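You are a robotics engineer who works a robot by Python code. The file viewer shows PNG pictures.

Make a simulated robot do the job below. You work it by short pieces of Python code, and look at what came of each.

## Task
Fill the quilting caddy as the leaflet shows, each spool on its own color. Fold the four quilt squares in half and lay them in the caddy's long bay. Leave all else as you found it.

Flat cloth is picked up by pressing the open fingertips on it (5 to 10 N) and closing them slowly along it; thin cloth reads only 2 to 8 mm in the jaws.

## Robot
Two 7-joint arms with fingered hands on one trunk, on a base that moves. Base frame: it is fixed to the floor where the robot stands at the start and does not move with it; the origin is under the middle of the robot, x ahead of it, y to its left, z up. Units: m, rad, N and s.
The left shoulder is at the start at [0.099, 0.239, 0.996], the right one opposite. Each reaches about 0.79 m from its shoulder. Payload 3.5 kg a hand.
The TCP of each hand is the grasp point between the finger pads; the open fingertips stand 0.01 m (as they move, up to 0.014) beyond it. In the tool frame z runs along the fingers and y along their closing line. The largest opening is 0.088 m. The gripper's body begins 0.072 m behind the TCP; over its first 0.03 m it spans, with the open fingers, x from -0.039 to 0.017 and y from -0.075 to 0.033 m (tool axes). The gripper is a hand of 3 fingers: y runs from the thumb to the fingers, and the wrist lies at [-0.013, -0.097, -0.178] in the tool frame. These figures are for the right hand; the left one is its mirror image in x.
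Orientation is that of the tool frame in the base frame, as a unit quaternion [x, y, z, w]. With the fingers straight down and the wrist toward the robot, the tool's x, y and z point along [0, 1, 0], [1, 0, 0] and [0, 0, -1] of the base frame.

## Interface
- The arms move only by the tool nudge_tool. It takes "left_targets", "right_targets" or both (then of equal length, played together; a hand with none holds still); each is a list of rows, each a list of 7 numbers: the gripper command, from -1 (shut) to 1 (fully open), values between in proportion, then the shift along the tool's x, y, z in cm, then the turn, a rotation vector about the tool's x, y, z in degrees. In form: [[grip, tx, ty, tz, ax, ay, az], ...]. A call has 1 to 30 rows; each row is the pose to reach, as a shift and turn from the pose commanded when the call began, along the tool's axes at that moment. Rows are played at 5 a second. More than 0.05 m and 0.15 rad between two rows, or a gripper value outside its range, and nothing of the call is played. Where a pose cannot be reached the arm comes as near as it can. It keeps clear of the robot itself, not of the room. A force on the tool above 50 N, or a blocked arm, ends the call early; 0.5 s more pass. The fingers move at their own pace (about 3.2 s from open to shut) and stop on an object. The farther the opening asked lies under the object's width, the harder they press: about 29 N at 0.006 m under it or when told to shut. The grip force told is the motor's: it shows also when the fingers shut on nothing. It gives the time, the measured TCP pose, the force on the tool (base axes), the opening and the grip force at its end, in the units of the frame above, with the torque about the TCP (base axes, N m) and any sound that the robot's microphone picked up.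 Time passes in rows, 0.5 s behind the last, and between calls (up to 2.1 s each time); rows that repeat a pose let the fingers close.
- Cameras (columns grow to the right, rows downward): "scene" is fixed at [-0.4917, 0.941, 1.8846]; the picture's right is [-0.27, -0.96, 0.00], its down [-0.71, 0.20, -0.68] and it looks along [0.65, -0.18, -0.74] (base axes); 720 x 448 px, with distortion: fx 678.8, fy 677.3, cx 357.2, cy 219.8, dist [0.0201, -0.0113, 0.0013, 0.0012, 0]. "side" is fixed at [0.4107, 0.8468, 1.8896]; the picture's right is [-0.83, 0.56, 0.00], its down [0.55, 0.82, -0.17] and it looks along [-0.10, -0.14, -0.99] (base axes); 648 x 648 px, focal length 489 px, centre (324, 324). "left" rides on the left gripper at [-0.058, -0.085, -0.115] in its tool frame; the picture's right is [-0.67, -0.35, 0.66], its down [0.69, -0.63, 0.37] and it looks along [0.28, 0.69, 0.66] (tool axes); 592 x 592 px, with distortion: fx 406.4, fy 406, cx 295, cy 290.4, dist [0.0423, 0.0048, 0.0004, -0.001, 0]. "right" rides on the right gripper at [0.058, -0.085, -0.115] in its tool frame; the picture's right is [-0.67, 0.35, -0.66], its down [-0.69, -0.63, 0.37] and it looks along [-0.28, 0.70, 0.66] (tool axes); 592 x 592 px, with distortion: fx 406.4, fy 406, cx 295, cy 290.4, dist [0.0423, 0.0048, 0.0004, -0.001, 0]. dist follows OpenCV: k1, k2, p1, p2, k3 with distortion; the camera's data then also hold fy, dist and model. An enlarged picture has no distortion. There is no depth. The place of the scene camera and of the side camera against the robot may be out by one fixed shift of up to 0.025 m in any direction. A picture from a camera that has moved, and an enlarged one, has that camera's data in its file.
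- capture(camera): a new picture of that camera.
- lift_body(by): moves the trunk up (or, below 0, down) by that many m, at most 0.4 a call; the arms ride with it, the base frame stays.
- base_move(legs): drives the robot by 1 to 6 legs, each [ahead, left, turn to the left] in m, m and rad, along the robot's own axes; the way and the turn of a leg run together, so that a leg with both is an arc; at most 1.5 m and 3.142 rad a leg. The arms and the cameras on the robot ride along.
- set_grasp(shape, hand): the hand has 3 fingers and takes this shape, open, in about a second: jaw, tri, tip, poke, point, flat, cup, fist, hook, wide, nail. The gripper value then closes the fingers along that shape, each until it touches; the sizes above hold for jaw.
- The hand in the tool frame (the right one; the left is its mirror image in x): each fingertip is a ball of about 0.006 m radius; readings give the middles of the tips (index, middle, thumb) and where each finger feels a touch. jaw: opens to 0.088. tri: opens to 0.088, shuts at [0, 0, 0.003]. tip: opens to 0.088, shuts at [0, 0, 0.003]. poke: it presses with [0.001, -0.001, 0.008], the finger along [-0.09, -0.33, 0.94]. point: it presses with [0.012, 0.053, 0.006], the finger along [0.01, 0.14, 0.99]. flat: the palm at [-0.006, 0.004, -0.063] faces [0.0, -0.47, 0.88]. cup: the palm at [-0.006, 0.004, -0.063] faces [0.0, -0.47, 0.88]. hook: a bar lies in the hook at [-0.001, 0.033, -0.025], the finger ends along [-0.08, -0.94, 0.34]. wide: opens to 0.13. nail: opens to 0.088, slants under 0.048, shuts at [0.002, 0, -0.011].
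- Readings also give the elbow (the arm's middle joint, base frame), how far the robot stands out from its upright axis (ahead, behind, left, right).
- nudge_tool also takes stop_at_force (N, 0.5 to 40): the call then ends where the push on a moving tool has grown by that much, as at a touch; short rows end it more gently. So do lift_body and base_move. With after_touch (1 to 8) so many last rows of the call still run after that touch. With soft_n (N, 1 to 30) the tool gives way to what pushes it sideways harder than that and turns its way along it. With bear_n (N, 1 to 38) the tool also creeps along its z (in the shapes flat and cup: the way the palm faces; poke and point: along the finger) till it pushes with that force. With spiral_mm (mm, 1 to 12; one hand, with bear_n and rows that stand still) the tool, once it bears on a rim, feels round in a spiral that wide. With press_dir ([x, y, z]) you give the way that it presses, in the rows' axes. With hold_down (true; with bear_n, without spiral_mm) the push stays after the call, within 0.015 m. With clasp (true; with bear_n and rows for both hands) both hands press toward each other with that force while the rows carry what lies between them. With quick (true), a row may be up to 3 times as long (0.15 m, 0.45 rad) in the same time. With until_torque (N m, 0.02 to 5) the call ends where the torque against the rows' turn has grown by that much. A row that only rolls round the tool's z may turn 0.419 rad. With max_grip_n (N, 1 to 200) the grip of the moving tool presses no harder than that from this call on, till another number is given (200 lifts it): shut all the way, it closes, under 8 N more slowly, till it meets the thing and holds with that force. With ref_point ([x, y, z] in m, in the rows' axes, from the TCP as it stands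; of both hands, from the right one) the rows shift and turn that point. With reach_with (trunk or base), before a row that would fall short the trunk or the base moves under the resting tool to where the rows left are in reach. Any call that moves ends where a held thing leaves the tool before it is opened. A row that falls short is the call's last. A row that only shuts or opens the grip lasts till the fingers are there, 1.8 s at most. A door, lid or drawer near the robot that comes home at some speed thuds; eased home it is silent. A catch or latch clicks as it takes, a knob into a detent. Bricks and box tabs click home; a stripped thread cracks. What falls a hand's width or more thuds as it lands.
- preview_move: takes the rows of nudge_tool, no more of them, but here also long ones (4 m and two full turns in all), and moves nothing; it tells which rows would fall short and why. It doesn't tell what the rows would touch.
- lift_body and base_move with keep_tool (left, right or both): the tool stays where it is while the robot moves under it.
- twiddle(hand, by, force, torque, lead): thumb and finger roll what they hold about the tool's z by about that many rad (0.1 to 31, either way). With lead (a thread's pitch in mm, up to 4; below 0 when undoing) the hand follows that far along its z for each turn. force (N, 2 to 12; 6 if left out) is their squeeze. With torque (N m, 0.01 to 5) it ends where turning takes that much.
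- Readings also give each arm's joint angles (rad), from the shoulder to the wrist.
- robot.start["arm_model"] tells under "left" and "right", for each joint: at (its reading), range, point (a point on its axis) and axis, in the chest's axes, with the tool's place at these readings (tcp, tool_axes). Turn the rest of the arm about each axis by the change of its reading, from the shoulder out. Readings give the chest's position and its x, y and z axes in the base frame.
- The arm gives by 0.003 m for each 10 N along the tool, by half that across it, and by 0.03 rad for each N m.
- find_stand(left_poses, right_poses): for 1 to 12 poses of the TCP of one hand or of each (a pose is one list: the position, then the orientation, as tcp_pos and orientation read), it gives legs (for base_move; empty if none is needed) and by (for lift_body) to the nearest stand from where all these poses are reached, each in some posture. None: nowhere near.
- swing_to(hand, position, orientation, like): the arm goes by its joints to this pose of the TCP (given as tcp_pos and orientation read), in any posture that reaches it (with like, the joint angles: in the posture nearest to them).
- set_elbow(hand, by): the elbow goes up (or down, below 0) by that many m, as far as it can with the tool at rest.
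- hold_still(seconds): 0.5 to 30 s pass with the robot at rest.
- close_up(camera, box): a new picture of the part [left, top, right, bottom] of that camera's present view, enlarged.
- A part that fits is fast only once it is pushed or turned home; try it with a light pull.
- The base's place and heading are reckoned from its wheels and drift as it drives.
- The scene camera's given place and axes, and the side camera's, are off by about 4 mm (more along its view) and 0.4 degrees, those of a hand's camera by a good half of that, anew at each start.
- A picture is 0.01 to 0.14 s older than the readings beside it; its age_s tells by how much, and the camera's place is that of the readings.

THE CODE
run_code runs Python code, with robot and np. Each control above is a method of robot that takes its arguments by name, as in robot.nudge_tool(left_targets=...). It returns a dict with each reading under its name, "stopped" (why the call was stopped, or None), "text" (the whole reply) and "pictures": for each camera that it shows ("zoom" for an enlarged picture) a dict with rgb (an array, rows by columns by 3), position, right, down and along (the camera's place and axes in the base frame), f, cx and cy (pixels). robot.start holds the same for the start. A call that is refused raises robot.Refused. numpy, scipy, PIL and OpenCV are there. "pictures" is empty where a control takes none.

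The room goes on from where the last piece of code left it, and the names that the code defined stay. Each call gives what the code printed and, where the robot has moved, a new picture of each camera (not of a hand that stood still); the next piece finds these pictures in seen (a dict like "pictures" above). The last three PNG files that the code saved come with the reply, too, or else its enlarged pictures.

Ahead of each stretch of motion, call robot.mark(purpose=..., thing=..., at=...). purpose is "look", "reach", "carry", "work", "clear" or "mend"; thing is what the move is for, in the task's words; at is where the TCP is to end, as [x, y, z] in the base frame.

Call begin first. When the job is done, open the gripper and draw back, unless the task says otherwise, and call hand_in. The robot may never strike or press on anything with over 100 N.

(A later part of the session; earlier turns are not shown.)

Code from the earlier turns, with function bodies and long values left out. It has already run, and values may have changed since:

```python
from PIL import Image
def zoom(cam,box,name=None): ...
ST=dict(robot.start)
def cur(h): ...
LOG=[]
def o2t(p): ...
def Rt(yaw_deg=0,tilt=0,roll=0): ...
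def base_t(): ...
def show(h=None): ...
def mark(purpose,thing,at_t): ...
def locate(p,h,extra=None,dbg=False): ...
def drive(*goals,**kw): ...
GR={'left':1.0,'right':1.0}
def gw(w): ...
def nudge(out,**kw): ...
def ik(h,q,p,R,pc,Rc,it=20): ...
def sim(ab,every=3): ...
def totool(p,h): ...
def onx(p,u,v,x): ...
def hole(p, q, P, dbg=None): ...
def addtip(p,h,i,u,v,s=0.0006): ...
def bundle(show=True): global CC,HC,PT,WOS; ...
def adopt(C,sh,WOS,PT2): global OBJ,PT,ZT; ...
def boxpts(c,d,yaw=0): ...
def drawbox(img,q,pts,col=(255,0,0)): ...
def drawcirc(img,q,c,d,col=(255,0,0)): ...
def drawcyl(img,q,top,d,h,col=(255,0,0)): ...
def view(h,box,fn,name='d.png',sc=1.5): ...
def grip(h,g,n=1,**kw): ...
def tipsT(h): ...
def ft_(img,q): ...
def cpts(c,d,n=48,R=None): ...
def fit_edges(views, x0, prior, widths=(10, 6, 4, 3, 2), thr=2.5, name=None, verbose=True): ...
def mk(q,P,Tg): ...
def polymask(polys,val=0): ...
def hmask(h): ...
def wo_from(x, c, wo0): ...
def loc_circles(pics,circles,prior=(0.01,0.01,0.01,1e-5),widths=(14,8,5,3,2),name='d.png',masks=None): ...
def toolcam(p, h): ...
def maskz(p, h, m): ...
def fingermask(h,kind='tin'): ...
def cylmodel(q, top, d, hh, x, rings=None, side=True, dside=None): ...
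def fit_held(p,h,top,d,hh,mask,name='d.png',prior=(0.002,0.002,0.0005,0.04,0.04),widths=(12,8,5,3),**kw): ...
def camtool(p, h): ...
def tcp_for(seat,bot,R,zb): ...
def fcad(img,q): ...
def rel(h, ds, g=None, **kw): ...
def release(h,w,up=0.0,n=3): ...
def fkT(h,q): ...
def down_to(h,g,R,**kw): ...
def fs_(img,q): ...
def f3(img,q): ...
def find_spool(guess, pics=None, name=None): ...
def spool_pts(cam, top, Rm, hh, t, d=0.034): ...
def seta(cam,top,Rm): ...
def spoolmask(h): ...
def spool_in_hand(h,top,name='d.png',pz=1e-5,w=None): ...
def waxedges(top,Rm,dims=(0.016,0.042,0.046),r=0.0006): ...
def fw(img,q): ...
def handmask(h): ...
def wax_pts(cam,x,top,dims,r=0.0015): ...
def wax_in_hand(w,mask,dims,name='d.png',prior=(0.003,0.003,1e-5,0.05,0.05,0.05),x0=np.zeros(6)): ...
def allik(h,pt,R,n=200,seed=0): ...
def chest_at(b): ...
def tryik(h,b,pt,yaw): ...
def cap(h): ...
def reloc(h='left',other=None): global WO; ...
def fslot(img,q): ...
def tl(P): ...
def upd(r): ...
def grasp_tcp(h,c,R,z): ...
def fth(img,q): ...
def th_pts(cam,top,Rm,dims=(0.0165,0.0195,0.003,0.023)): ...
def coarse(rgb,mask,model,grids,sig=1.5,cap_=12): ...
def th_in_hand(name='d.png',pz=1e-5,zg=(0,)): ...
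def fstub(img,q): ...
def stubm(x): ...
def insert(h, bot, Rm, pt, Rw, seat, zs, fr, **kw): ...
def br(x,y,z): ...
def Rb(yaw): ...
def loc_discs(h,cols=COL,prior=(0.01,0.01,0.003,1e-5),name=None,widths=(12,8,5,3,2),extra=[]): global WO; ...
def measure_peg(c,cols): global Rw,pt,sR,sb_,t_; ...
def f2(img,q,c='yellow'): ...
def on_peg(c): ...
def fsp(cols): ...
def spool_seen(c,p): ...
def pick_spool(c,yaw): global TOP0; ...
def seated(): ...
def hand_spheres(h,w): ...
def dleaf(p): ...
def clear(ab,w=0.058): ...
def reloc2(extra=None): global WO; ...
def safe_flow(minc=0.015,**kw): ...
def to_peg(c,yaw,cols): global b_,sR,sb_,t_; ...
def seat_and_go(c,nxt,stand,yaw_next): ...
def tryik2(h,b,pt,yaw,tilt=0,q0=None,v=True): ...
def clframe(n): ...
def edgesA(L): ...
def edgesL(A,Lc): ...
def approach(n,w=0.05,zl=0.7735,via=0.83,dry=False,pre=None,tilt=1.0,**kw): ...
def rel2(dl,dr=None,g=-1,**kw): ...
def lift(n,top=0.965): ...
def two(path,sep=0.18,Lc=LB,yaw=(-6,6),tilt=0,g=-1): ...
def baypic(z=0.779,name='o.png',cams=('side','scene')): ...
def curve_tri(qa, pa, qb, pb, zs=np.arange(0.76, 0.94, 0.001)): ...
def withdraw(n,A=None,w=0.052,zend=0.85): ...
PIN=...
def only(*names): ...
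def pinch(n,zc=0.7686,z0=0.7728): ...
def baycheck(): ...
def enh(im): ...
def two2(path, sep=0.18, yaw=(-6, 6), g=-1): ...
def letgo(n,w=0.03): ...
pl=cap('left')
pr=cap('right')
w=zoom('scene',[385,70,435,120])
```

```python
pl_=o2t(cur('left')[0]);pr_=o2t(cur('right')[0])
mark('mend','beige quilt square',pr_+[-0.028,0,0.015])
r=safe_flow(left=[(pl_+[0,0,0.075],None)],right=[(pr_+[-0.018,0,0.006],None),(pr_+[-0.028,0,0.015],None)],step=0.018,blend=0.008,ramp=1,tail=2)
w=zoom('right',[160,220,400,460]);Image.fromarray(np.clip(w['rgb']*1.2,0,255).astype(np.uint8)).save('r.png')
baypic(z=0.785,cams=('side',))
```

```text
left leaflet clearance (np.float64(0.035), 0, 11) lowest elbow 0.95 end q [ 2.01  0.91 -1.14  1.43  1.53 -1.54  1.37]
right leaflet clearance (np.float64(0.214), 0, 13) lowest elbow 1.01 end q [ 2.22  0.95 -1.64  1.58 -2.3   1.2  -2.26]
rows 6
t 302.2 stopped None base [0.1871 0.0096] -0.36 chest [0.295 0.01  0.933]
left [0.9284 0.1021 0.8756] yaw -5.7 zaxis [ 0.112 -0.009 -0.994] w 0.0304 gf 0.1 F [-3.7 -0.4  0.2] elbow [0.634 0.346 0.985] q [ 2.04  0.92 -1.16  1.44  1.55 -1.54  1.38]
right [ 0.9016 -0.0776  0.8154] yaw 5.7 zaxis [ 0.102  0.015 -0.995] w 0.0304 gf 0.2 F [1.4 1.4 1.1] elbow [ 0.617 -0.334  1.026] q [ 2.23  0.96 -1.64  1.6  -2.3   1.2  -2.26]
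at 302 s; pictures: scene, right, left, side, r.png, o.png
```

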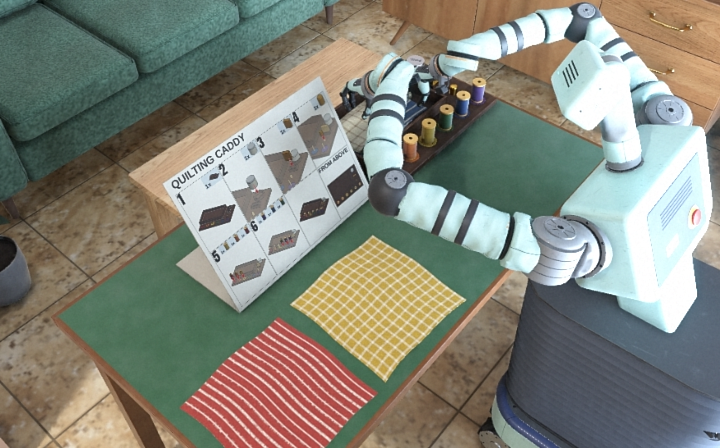

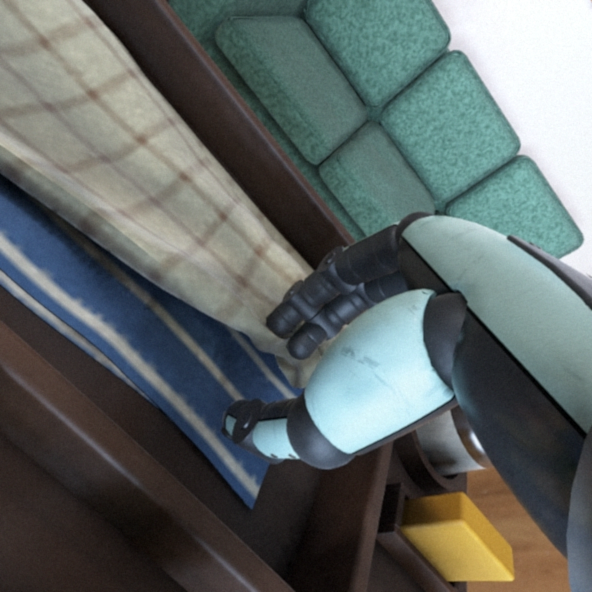

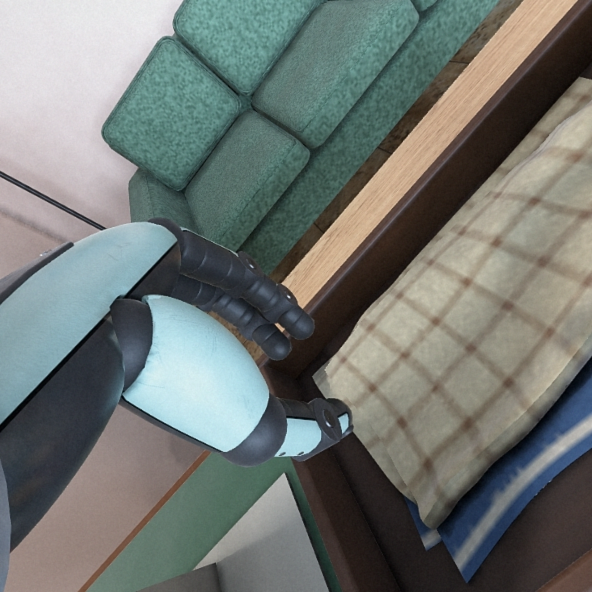

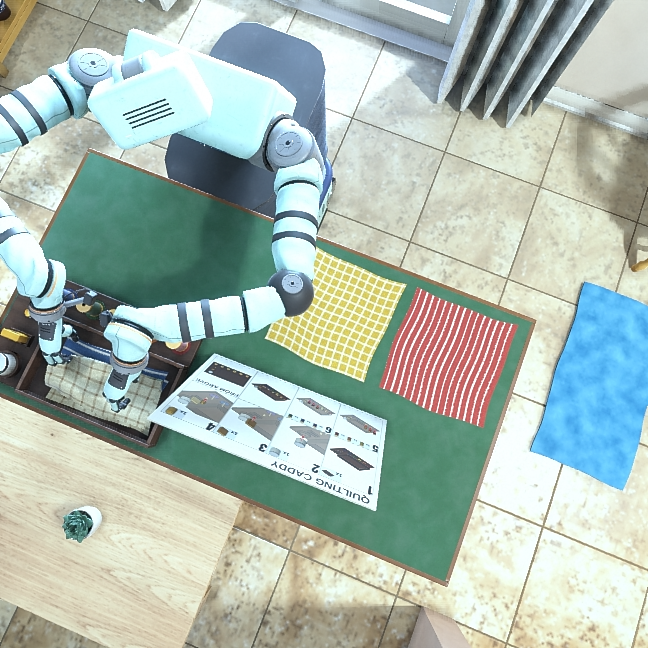

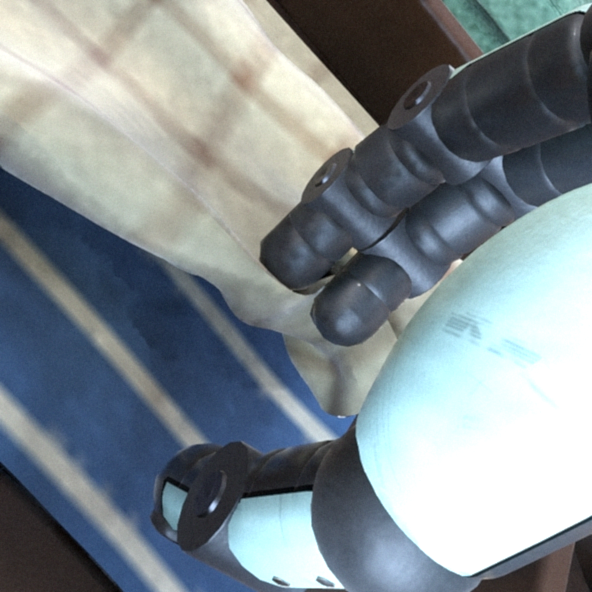

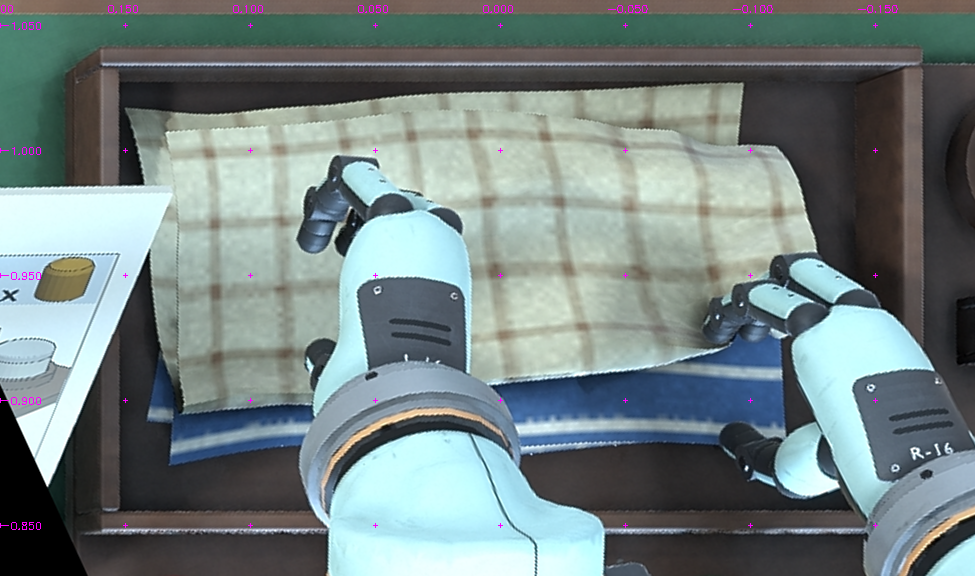

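```python
mark('mend','beige quilt square',o2t(cur('right')[0]))
r=upd(robot.set_grasp(shape='point',hand='right'));show('right');print({k:v for k,v in r.items() if 'right' in k and('touch' in k or 'fingertips' in k or 'shape' in k)})
w=zoom('right',[130,190,430,490]);Image.fromarray(np.clip(w['rgb']*1.2,0,255).astype(np.uint8)).save('r.png')
baypic(z=0.785,cams=('side',))
```

```text
t 303.8 stopped None base [0.1871 0.0096] -0.36 chest [0.295 0.01  0.933]
right [ 0.9017 -0.0777  0.8154] yaw 5.7 zaxis [ 0.102  0.015 -0.995] w 0.0 gf 0.0 F [1.5 1.3 1.2] elbow [ 0.617 -0.334  1.026] q [ 2.23  0.96 -1.64  1.6  -2.3   1.2  -2.26]
{'right_shape': 'point', 'right_fingertips': [[0.0119, 0.0559, -0.003], [-0.0081, -0.0068, -0.0435], [0.016, 0.0295, -0.0232]]}
at 304 s; pictures: scene, right, side, r.png, o.png
```

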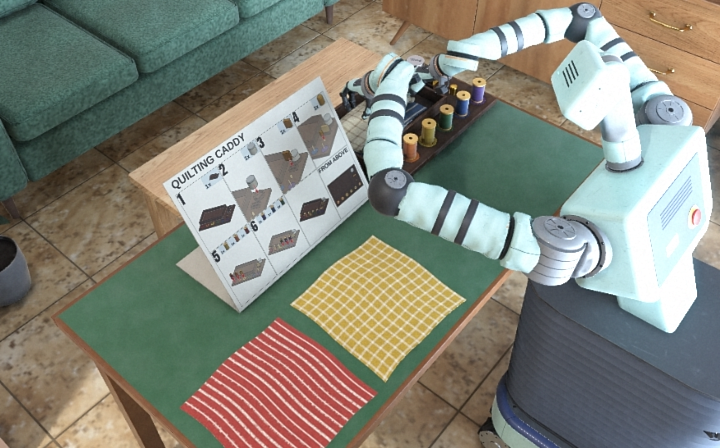

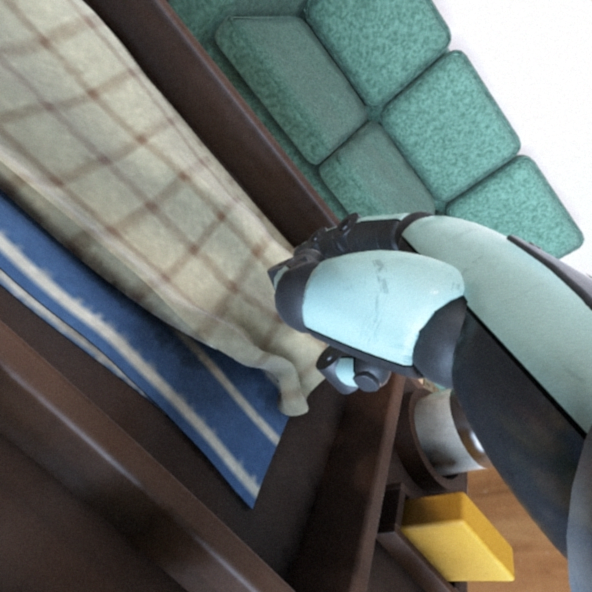

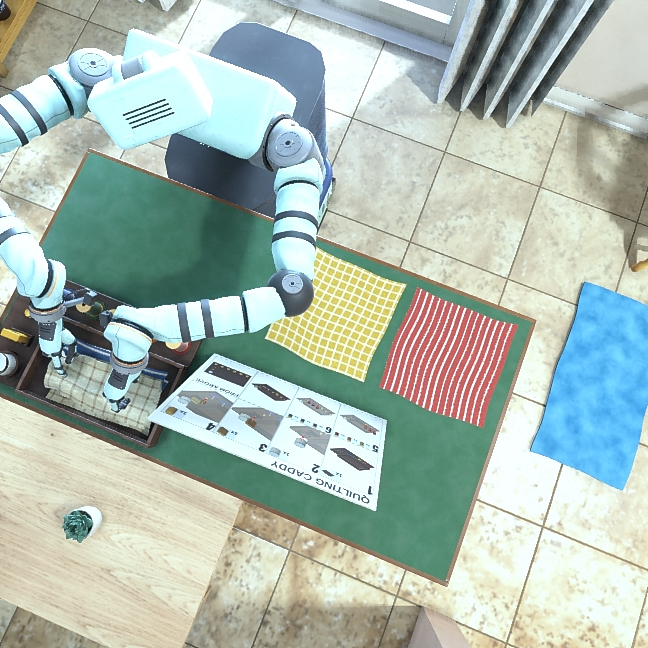

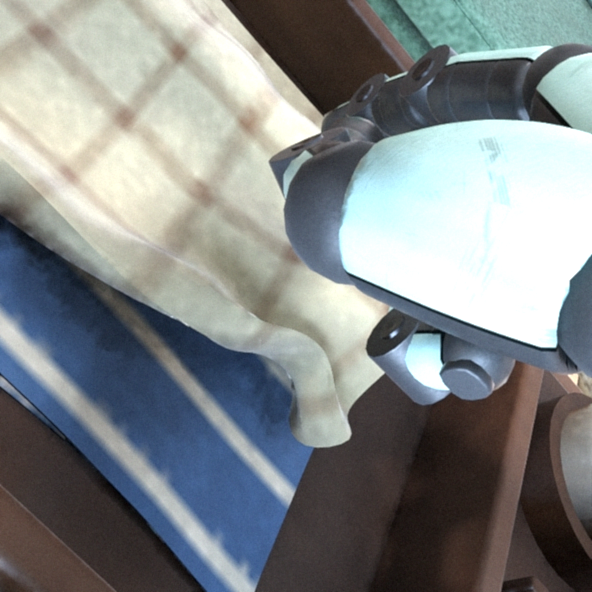

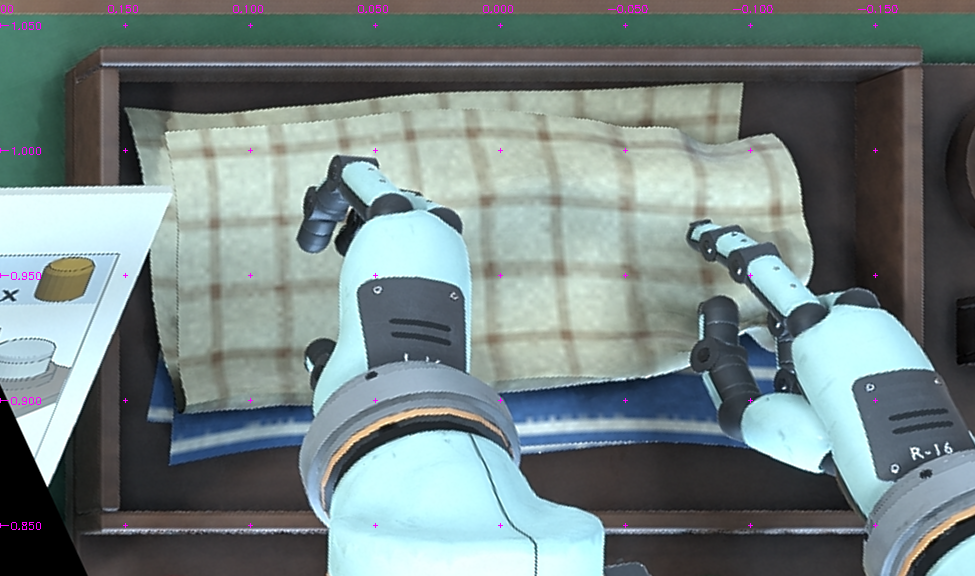

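```python
b=base_t();A=b[0]+0.522
mark('clear','beige quilt square',[A,0.0975,0.85])
pl_=o2t(cur('left')[0]);pr_=o2t(cur('right')[0])
L=[([0.90,0.10,0.885],Rt(-6,4),gw(0.052)),([0.78,0.099,0.885],Rt(-6,0.3),gw(0.052)),([A,0.099,0.85],Rt(-6,0.3),gw(0.052))]
R=[([pr_[0],-0.079,0.885],Rt(6,4),1),([0.78,-0.081,0.885],Rt(6,0.3),1),([A,-0.081,0.85],Rt(6,0.3),1)]
r=safe_flow(left=L,right=R,step=0.04,blend=0.04)
r=upd(robot.set_grasp(shape='jaw',hand='right'));GR['right']=1;show('right');print(ST['right_fingertips'])
baypic(z=0.79)
```

```text
left leaflet clearance (np.float64(0.059), 0, 11) lowest elbow 0.99 end q [ 2.14  1.19 -1.26  2.29  1.84 -1.82  2.09]
right leaflet clearance (np.float64(0.226), 0, 13) lowest elbow 1.03 end q [ 2.45  1.19 -1.62  2.28 -2.27  1.54 -2.02]
rows 9
t 306.8 stopped None base [0.1871 0.0096] -0.36 chest [0.294 0.01  0.934]
left [0.7089 0.0993 0.8507] yaw -6.1 zaxis [ 0.001 -0.002 -1.   ] w 0.0503 gf 0.0 F [-1.2  0.2  1.9] elbow [0.589 0.409 1.027] q [ 2.15  1.19 -1.26  2.29  1.85 -1.82  2.09]
right [ 0.7094 -0.081   0.8496] yaw 6.3 zaxis [ 0.01  -0.001 -1.   ] w 0.0 gf 0.1 F [2.3 0.6 0.9] elbow [ 0.564 -0.383  1.079] q [ 2.44  1.2  -1.6   2.28 -2.28  1.55 -2.03]
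t 307.7 stopped None base [0.1871 0.0096] -0.36 chest [0.294 0.01  0.934]
right [ 0.7093 -0.081   0.8497] yaw 6.3 zaxis [ 0.01  -0.001 -1.   ] w 0.08 gf 0.0 F [2.3 0.5 0.8] elbow [ 0.564 -0.383  1.079] q [ 2.44  1.2  -1.6   2.28 -2.28  1.55 -2.03]
[[0.005, 0.0493, 0.0036], [-0.0088, 0.0421, 0.0044], [0.0016, -0.0451, 0.003]]
at 308 s; pictures: scene, right, left, side, o.png
```

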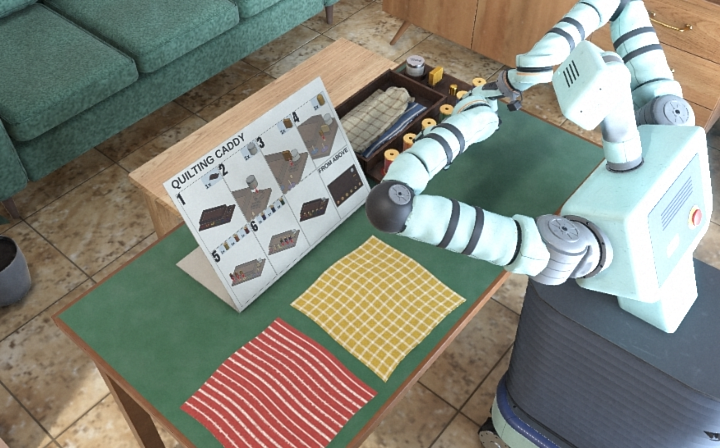

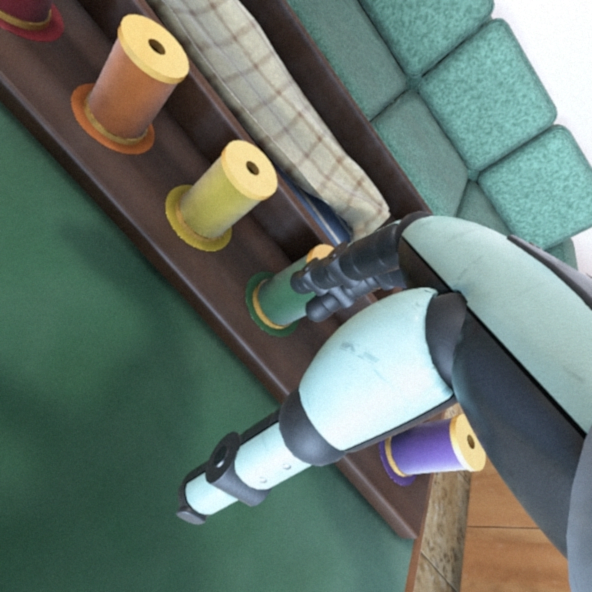

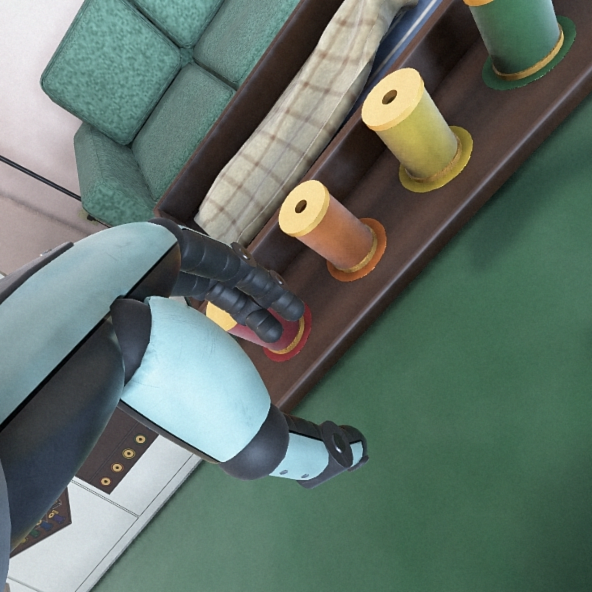

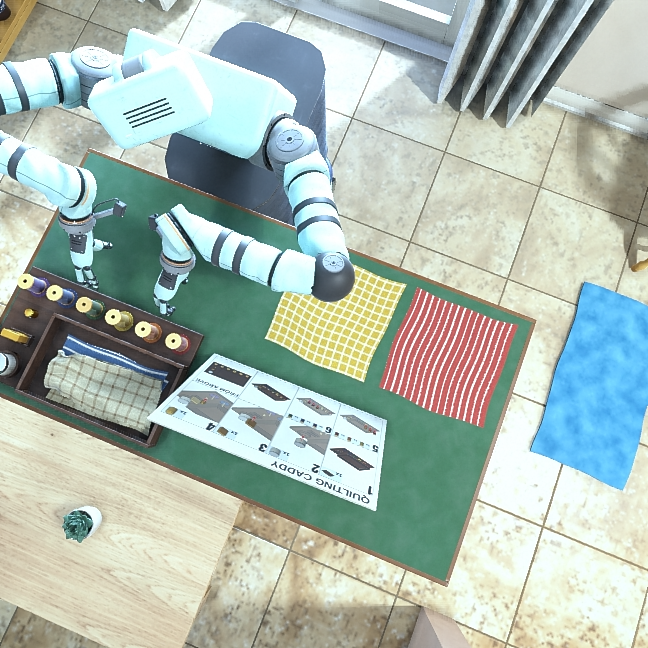

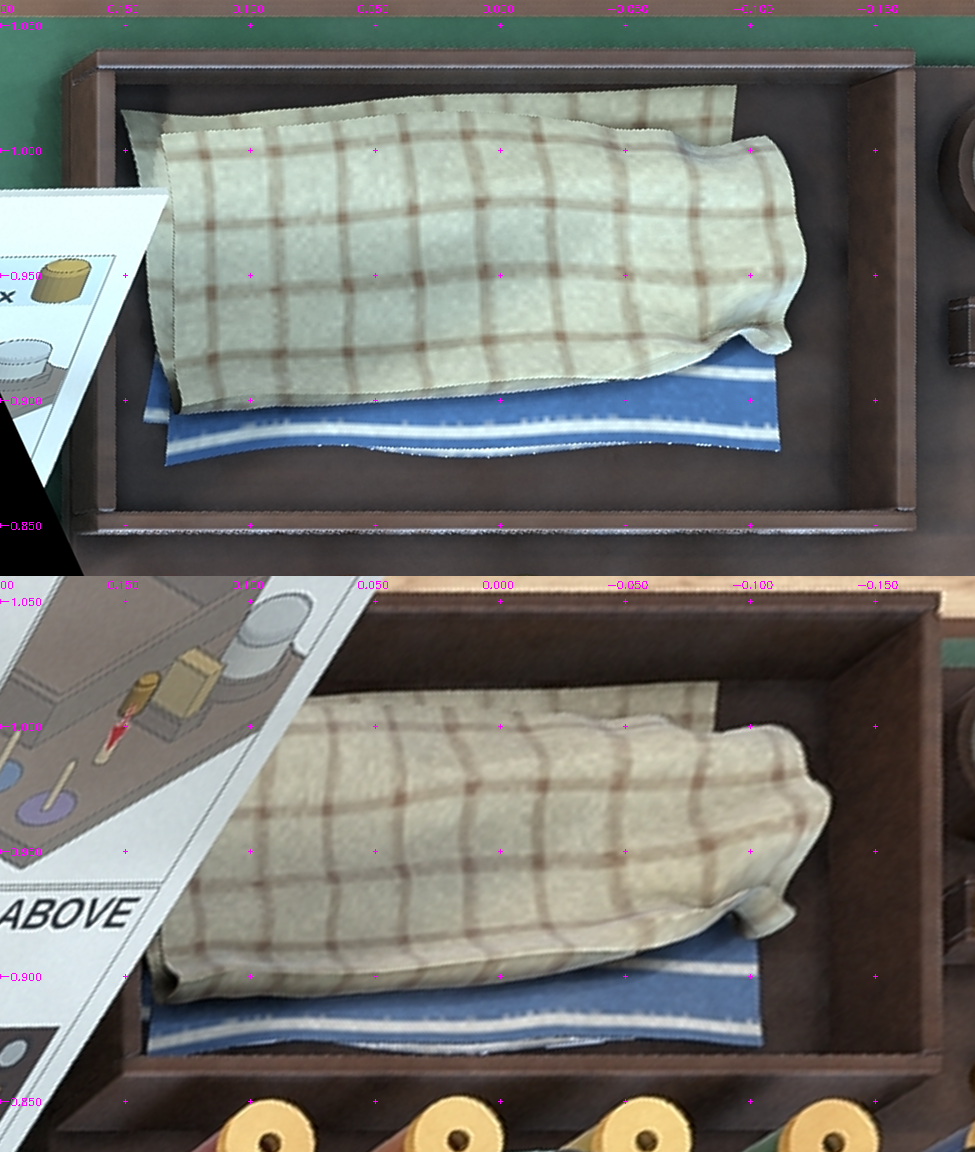

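```python
mark('reach','yellow quilt square',[PIN['yellow'][0][0],PIN['yellow'][0][1],0.7728])
r=drive((0.085,0.426,0))
reloc2(only('yellow','red'))
```

```text
t 310.7 stopped None base [0.0876 0.4135] -0.25 chest [0.195 0.416 0.934]
left [0.6092 0.5079 0.8509] yaw -5.9 zaxis [ 0.002 -0.004 -1.   ] w 0.0503 gf 0.0 F [-2.1  0.3  0.1] elbow [0.488 0.816 1.027] q [ 2.15  1.19 -1.26  2.29  1.85 -1.82  2.09]
right [0.6108 0.3279 0.8498] yaw 6.5 zaxis [ 0.009 -0.003 -1.   ] w 0.0866 gf 0.2 F [2.2 0.4 1.3] elbow [0.467 0.024 1.079] q [ 2.44  1.2  -1.6   2.28 -2.28  1.55 -2.03]
left corr 0.97 n 14552 at [0.657 0.515] shift vs WO mm [-4.7  4.5] dth deg 0.37
right corr 0.94 n 9311 at [0.662 0.411] shift vs WO mm [-4.3  4.3] dth deg 0.55
WO [0.0109 0.0034 0.055 ] [0.0835 0.4147 0.0015]
at 311 s; pictures: scene, right, left, side
```

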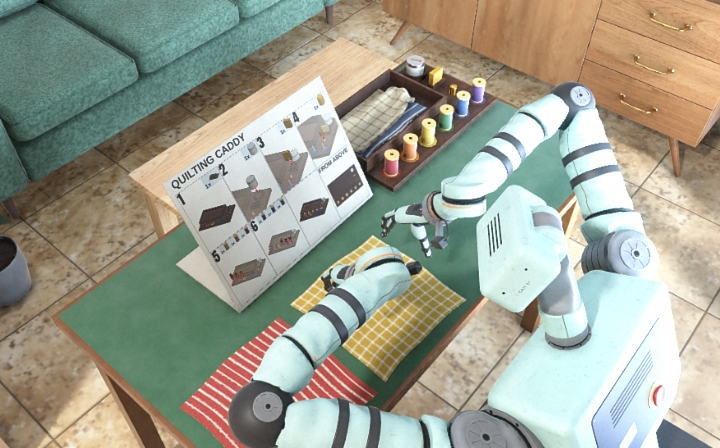

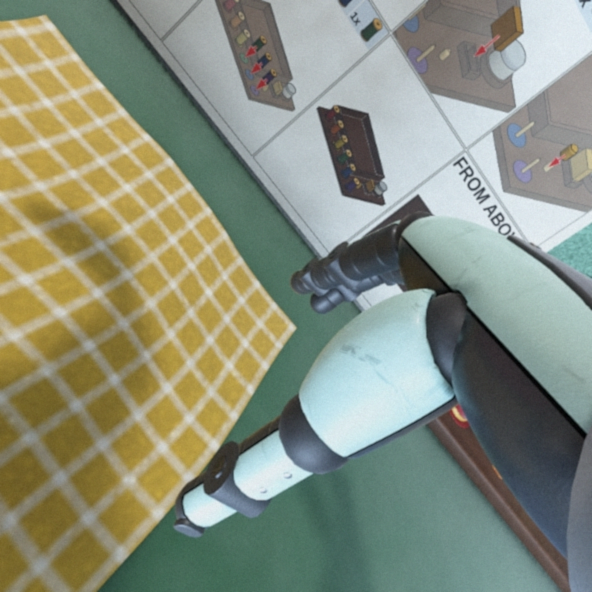

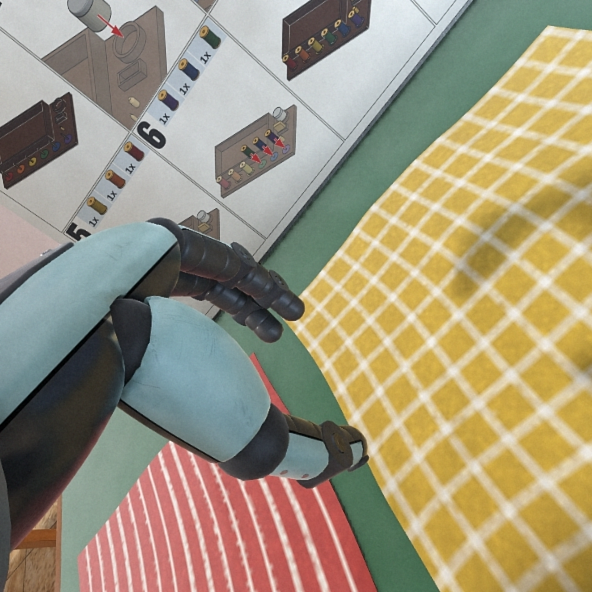

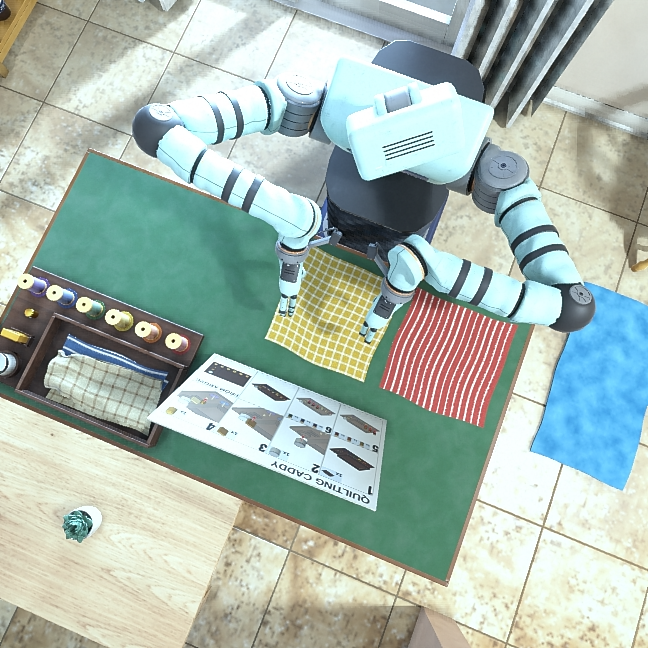

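```python
PIN['yellow']=((0.6035,0.516),(0.5955,0.336))
def approach(n,w=0.052,zl=0.7728,via=0.81,tilt=0.6,mg=14,**kw):
    (al,ll),(ar,lr)=PIN[n];y0=np.degrees(np.arctan2(-(al-ar),ll-lr))
    L=[([al,ll,via],Rt(y0-6,tilt),gw(w)),([al,ll,zl],Rt(y0-6,tilt))];R=[([ar,lr,via],Rt(y0+6,tilt),gw(w)),([ar,lr,zl],Rt(y0+6,tilt))]
    mark('reach',n+' quilt square',[al,ll,zl]);return safe_flow(left=L,right=R,max_grip_n=mg,**kw)
r=approach('yellow',step=0.02,blend=0.03,tail=2,ramp=1)
_=locate(cap('left'),'left',only('yellow'));_=locate(cap('right'),'right',only('yellow'));print(ST['left_fingertips'],ST['right_fingertips'])
```

```text
left leaflet clearance (np.float64(0.13), 5, 6) lowest elbow 0.97 end q [ 1.92  1.18 -1.3   2.36  1.54 -1.72  2.07]
right leaflet clearance (np.float64(0.138), 5, 6) lowest elbow 1.05 end q [ 2.31  1.09 -1.71  2.35 -2.54  1.57 -1.77]
rows 6
t 312.4 stopped None base [0.0836 0.4145] 0.09 chest [0.191 0.418 0.934]
left [0.6036 0.5154 0.7726] yaw -8.7 zaxis [ 0.009 -0.    -1.   ] w 0.0503 gf 0.0 F [-4.1  0.5  1.2] elbow [0.49  0.829 0.976] q [ 1.94  1.17 -1.31  2.37  1.55 -1.73  2.08]
right [0.596  0.3353 0.7729] yaw 3.5 zaxis [ 0.014  0.004 -1.   ] w 0.0515 gf 0.0 F [0.8 1.2 1.8] elbow [0.493 0.045 1.048] q [ 2.31  1.1  -1.7   2.37 -2.54  1.57 -1.77]
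left corr 0.87 n 8156 at [0.648 0.435] shift vs WO mm [0.1 0.3] dth deg 0.19
right corr 0.91 n 7618 at [0.654 0.409] shift vs WO mm [-0.5 -0.1] dth deg 0.20
[[-0.0056, 0.0326, 0.0031], [0.0098, 0.0311, 0.002], [-0.0005, -0.0331, 0.0022]] [[0.0045, 0.0324, 0.0034], [-0.0091, 0.0321, 0.0018], [0.0002, -0.0322, 0.0027]]
at 312 s; pictures: scene, right, left, side
```

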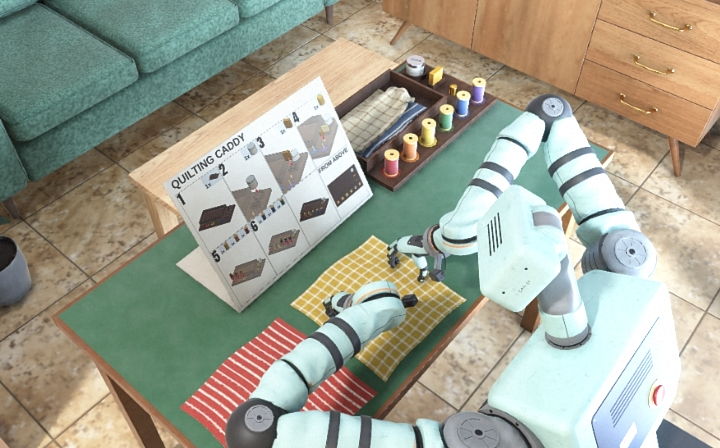

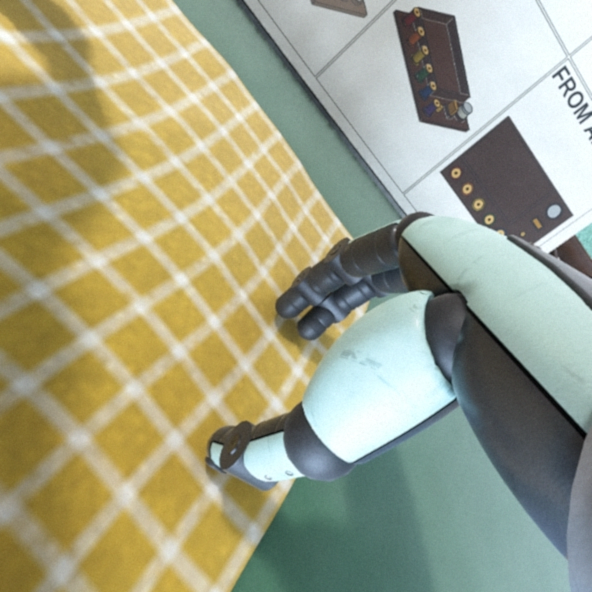

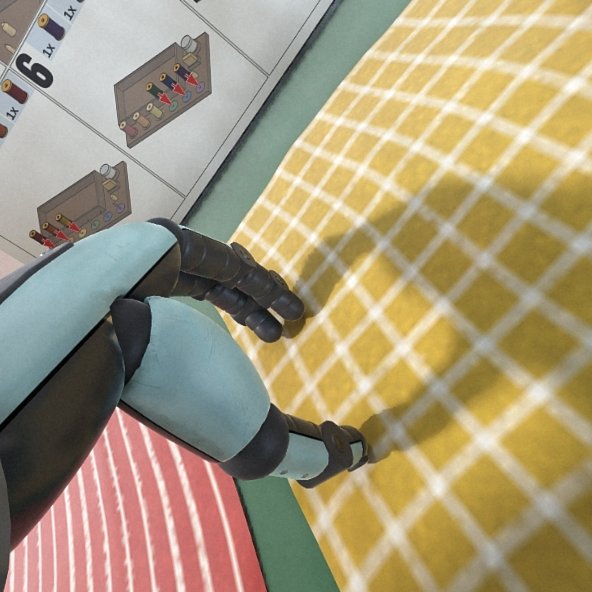

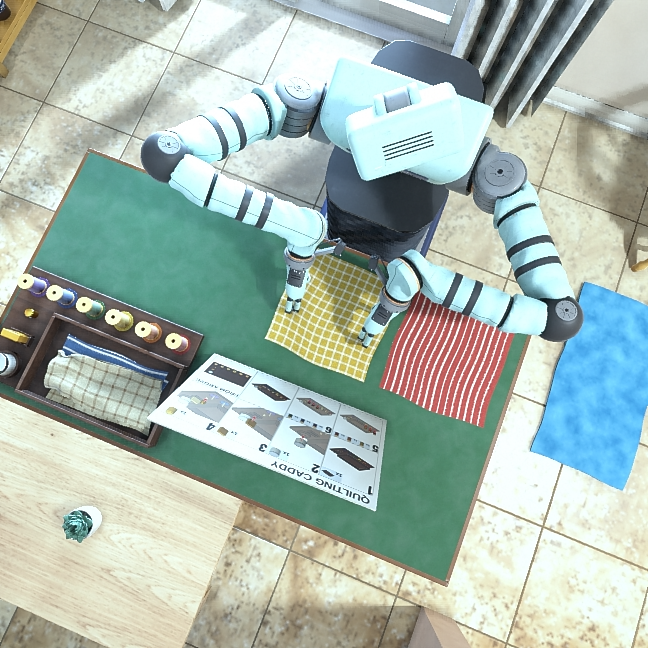

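```python
def pinch(n,zc=0.7683,z0=0.7728,mg=14):
    p=o2t(cur('left')[0]);mark('work',n+' quilt square',[p[0],p[1],0.7705]);d=(z0-zc)*100;g=GR['left']
    rows=[[g,0,0,0.7*d,0,0,0],[g,0,0,d,0,0,0]]+[[-1,0,0,d,0,0,0]]*2
    r=nudge({'left_targets':rows,'right_targets':rows},max_grip_n=mg);show();print({k:v for k,v in r.items() if 'touch' in k or 'mean' in k or 'fingertips' in k});return r
r=pinch('yellow')
```

```text
t 317.0 stopped None base [0.0836 0.4145] 0.09 chest [0.189 0.418 0.934]
left [0.6032 0.5154 0.7696] yaw -8.7 zaxis [ 0.009 -0.    -1.   ] w 0.0 gf 14.1 F [-3.7  0.4  4.8] elbow [0.49  0.829 0.973] q [ 1.93  1.17 -1.31  2.36  1.54 -1.73  2.08]
right [0.5949 0.3356 0.7701] yaw 3.5 zaxis [ 0.012  0.003 -1.   ] w 0.0043 gf 13.6 F [1.3 1.  5.3] elbow [0.495 0.046 1.046] q [ 2.3   1.1  -1.7   2.36 -2.55  1.57 -1.77]
{'left_mean force': [-3.18, -1.7, 4.65], 'left_fingertips': [[-0.0056, -0.002, 0.0017], [0.007, -0.0029, 0.0016], [-0.001, -0.0116, 0.0021]], 'right_mean force': [0.93, 1.55, 5.2], 'right_fingertips': [[0.0035, 0.0034, 0.0011], [-0.0068, -0.0044, 0.0021], [0.0017, -0.0091, 0.0009]]}
at 317 s; pictures: scene, right, left, side
```

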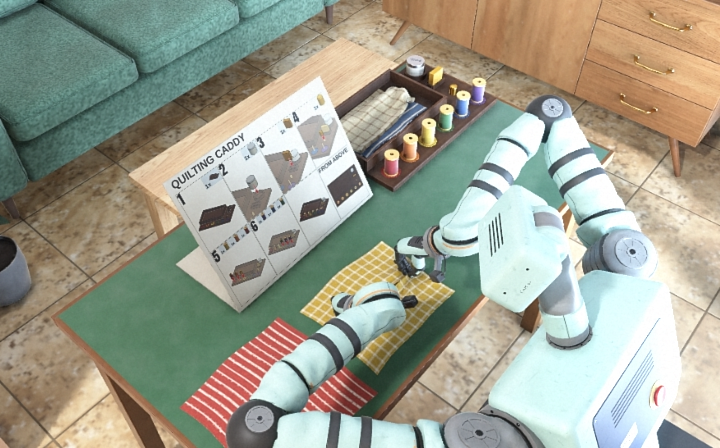

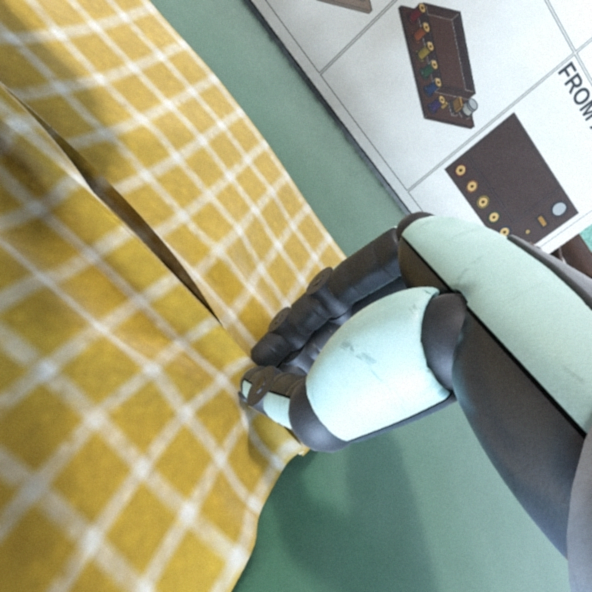

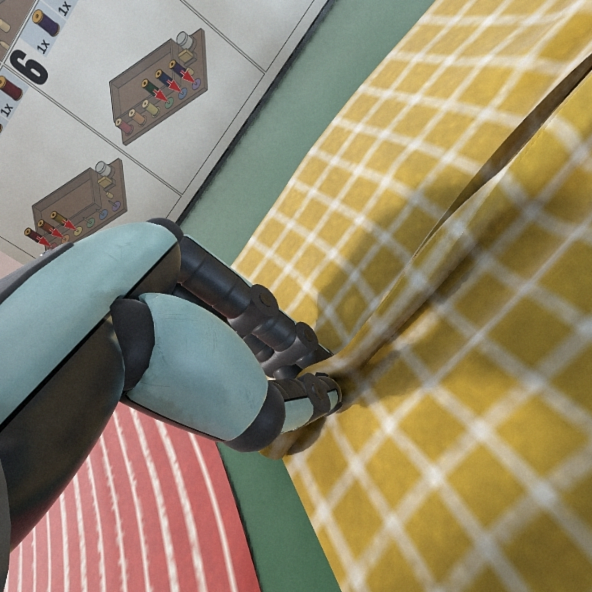

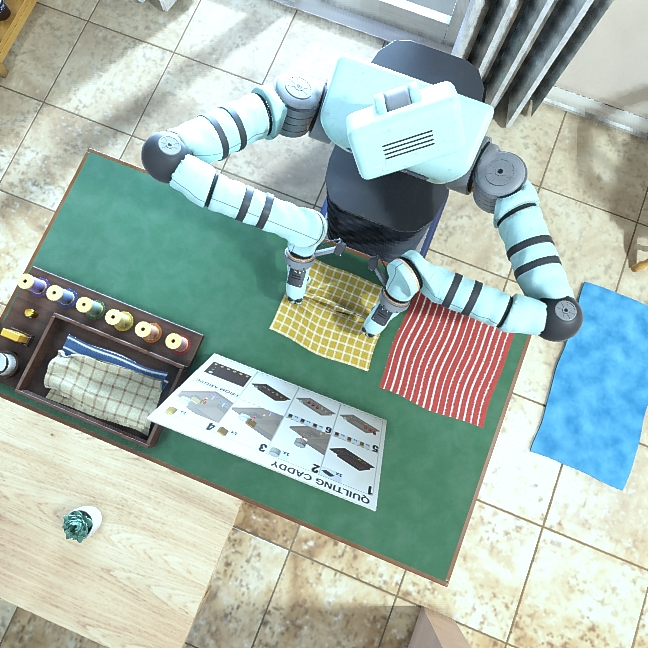

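```python
w=zoom('right',[170,290,350,470]);Image.fromarray(w['rgb']).save('r.png');w=zoom('left',[240,300,420,480]);Image.fromarray(w['rgb']).save('l.png');w=zoom('side',[262,250,402,390]);Image.fromarray(w['rgb']).save('s.png')
```

```text
at 317 s; pictures: r.png, l.png, s.png
```

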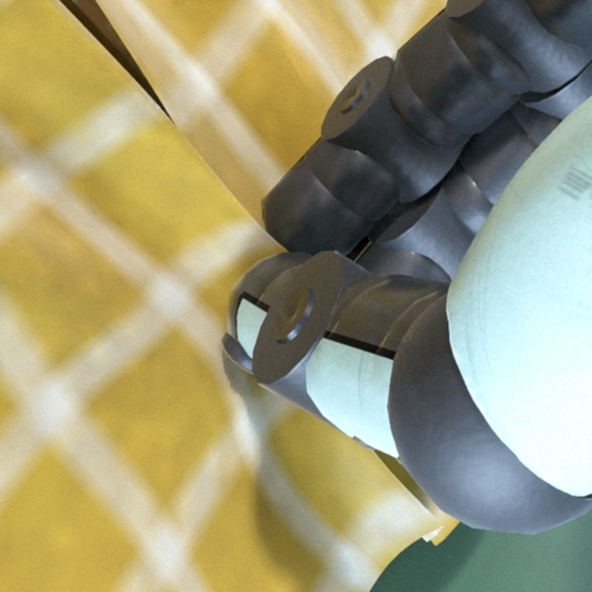

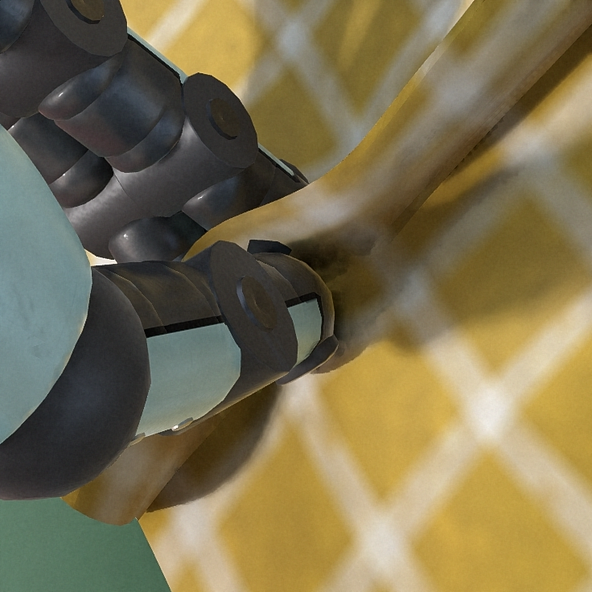

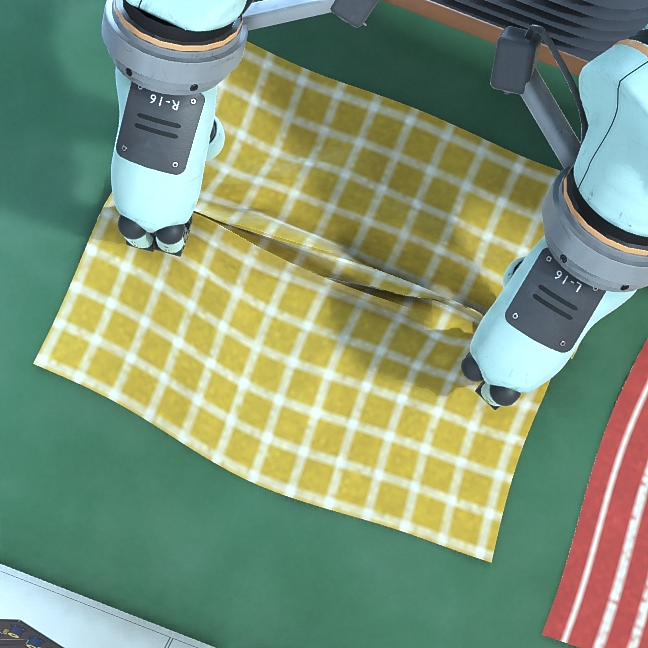

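```python
p=o2t(cur('left')[0]);mark('carry','yellow quilt square',[p[0],p[1],0.965])
r=rel2([[0,0,z] for z in(0.002,0.005,0.010,0.018,0.027)])
w=zoom('right',[130,250,390,510]);Image.fromarray(w['rgb']).save('r.png');w=zoom('side',[262,250,402,390]);Image.fromarray(w['rgb']).save('s.png')
```

```text
t 318.9 stopped None base [0.0836 0.4145] 0.09 chest [0.191 0.417 0.934]
left [0.6038 0.5152 0.7953] yaw -8.7 zaxis [ 0.009 -0.    -1.   ] w 0.0 gf 14.3 F [-1.5 -0.2  1. ] elbow [0.486 0.829 0.99 ] q [ 1.99  1.19 -1.28  2.36  1.63 -1.74  2.06]
right [0.596  0.3355 0.7952] yaw 3.5 zaxis [ 0.01   0.004 -1.   ] w 0.0031 gf 13.8 F [0.9 1.4 0.6] elbow [0.486 0.041 1.059] q [ 2.35  1.12 -1.67  2.36 -2.46  1.58 -1.82]
{'left_fingertips': [[-0.0067, -0.0022, 0.002], [0.007, -0.0034, 0.0024], [-0.0007, -0.0107, 0.0015]], 'right_fingertips': [[0.0035, 0.0034, 0.0011], [-0.0068, -0.0044, 0.0021], [0.001, -0.0078, 0.0012]]}
at 319 s; pictures: scene, right, left, side, r.png, s.png
```

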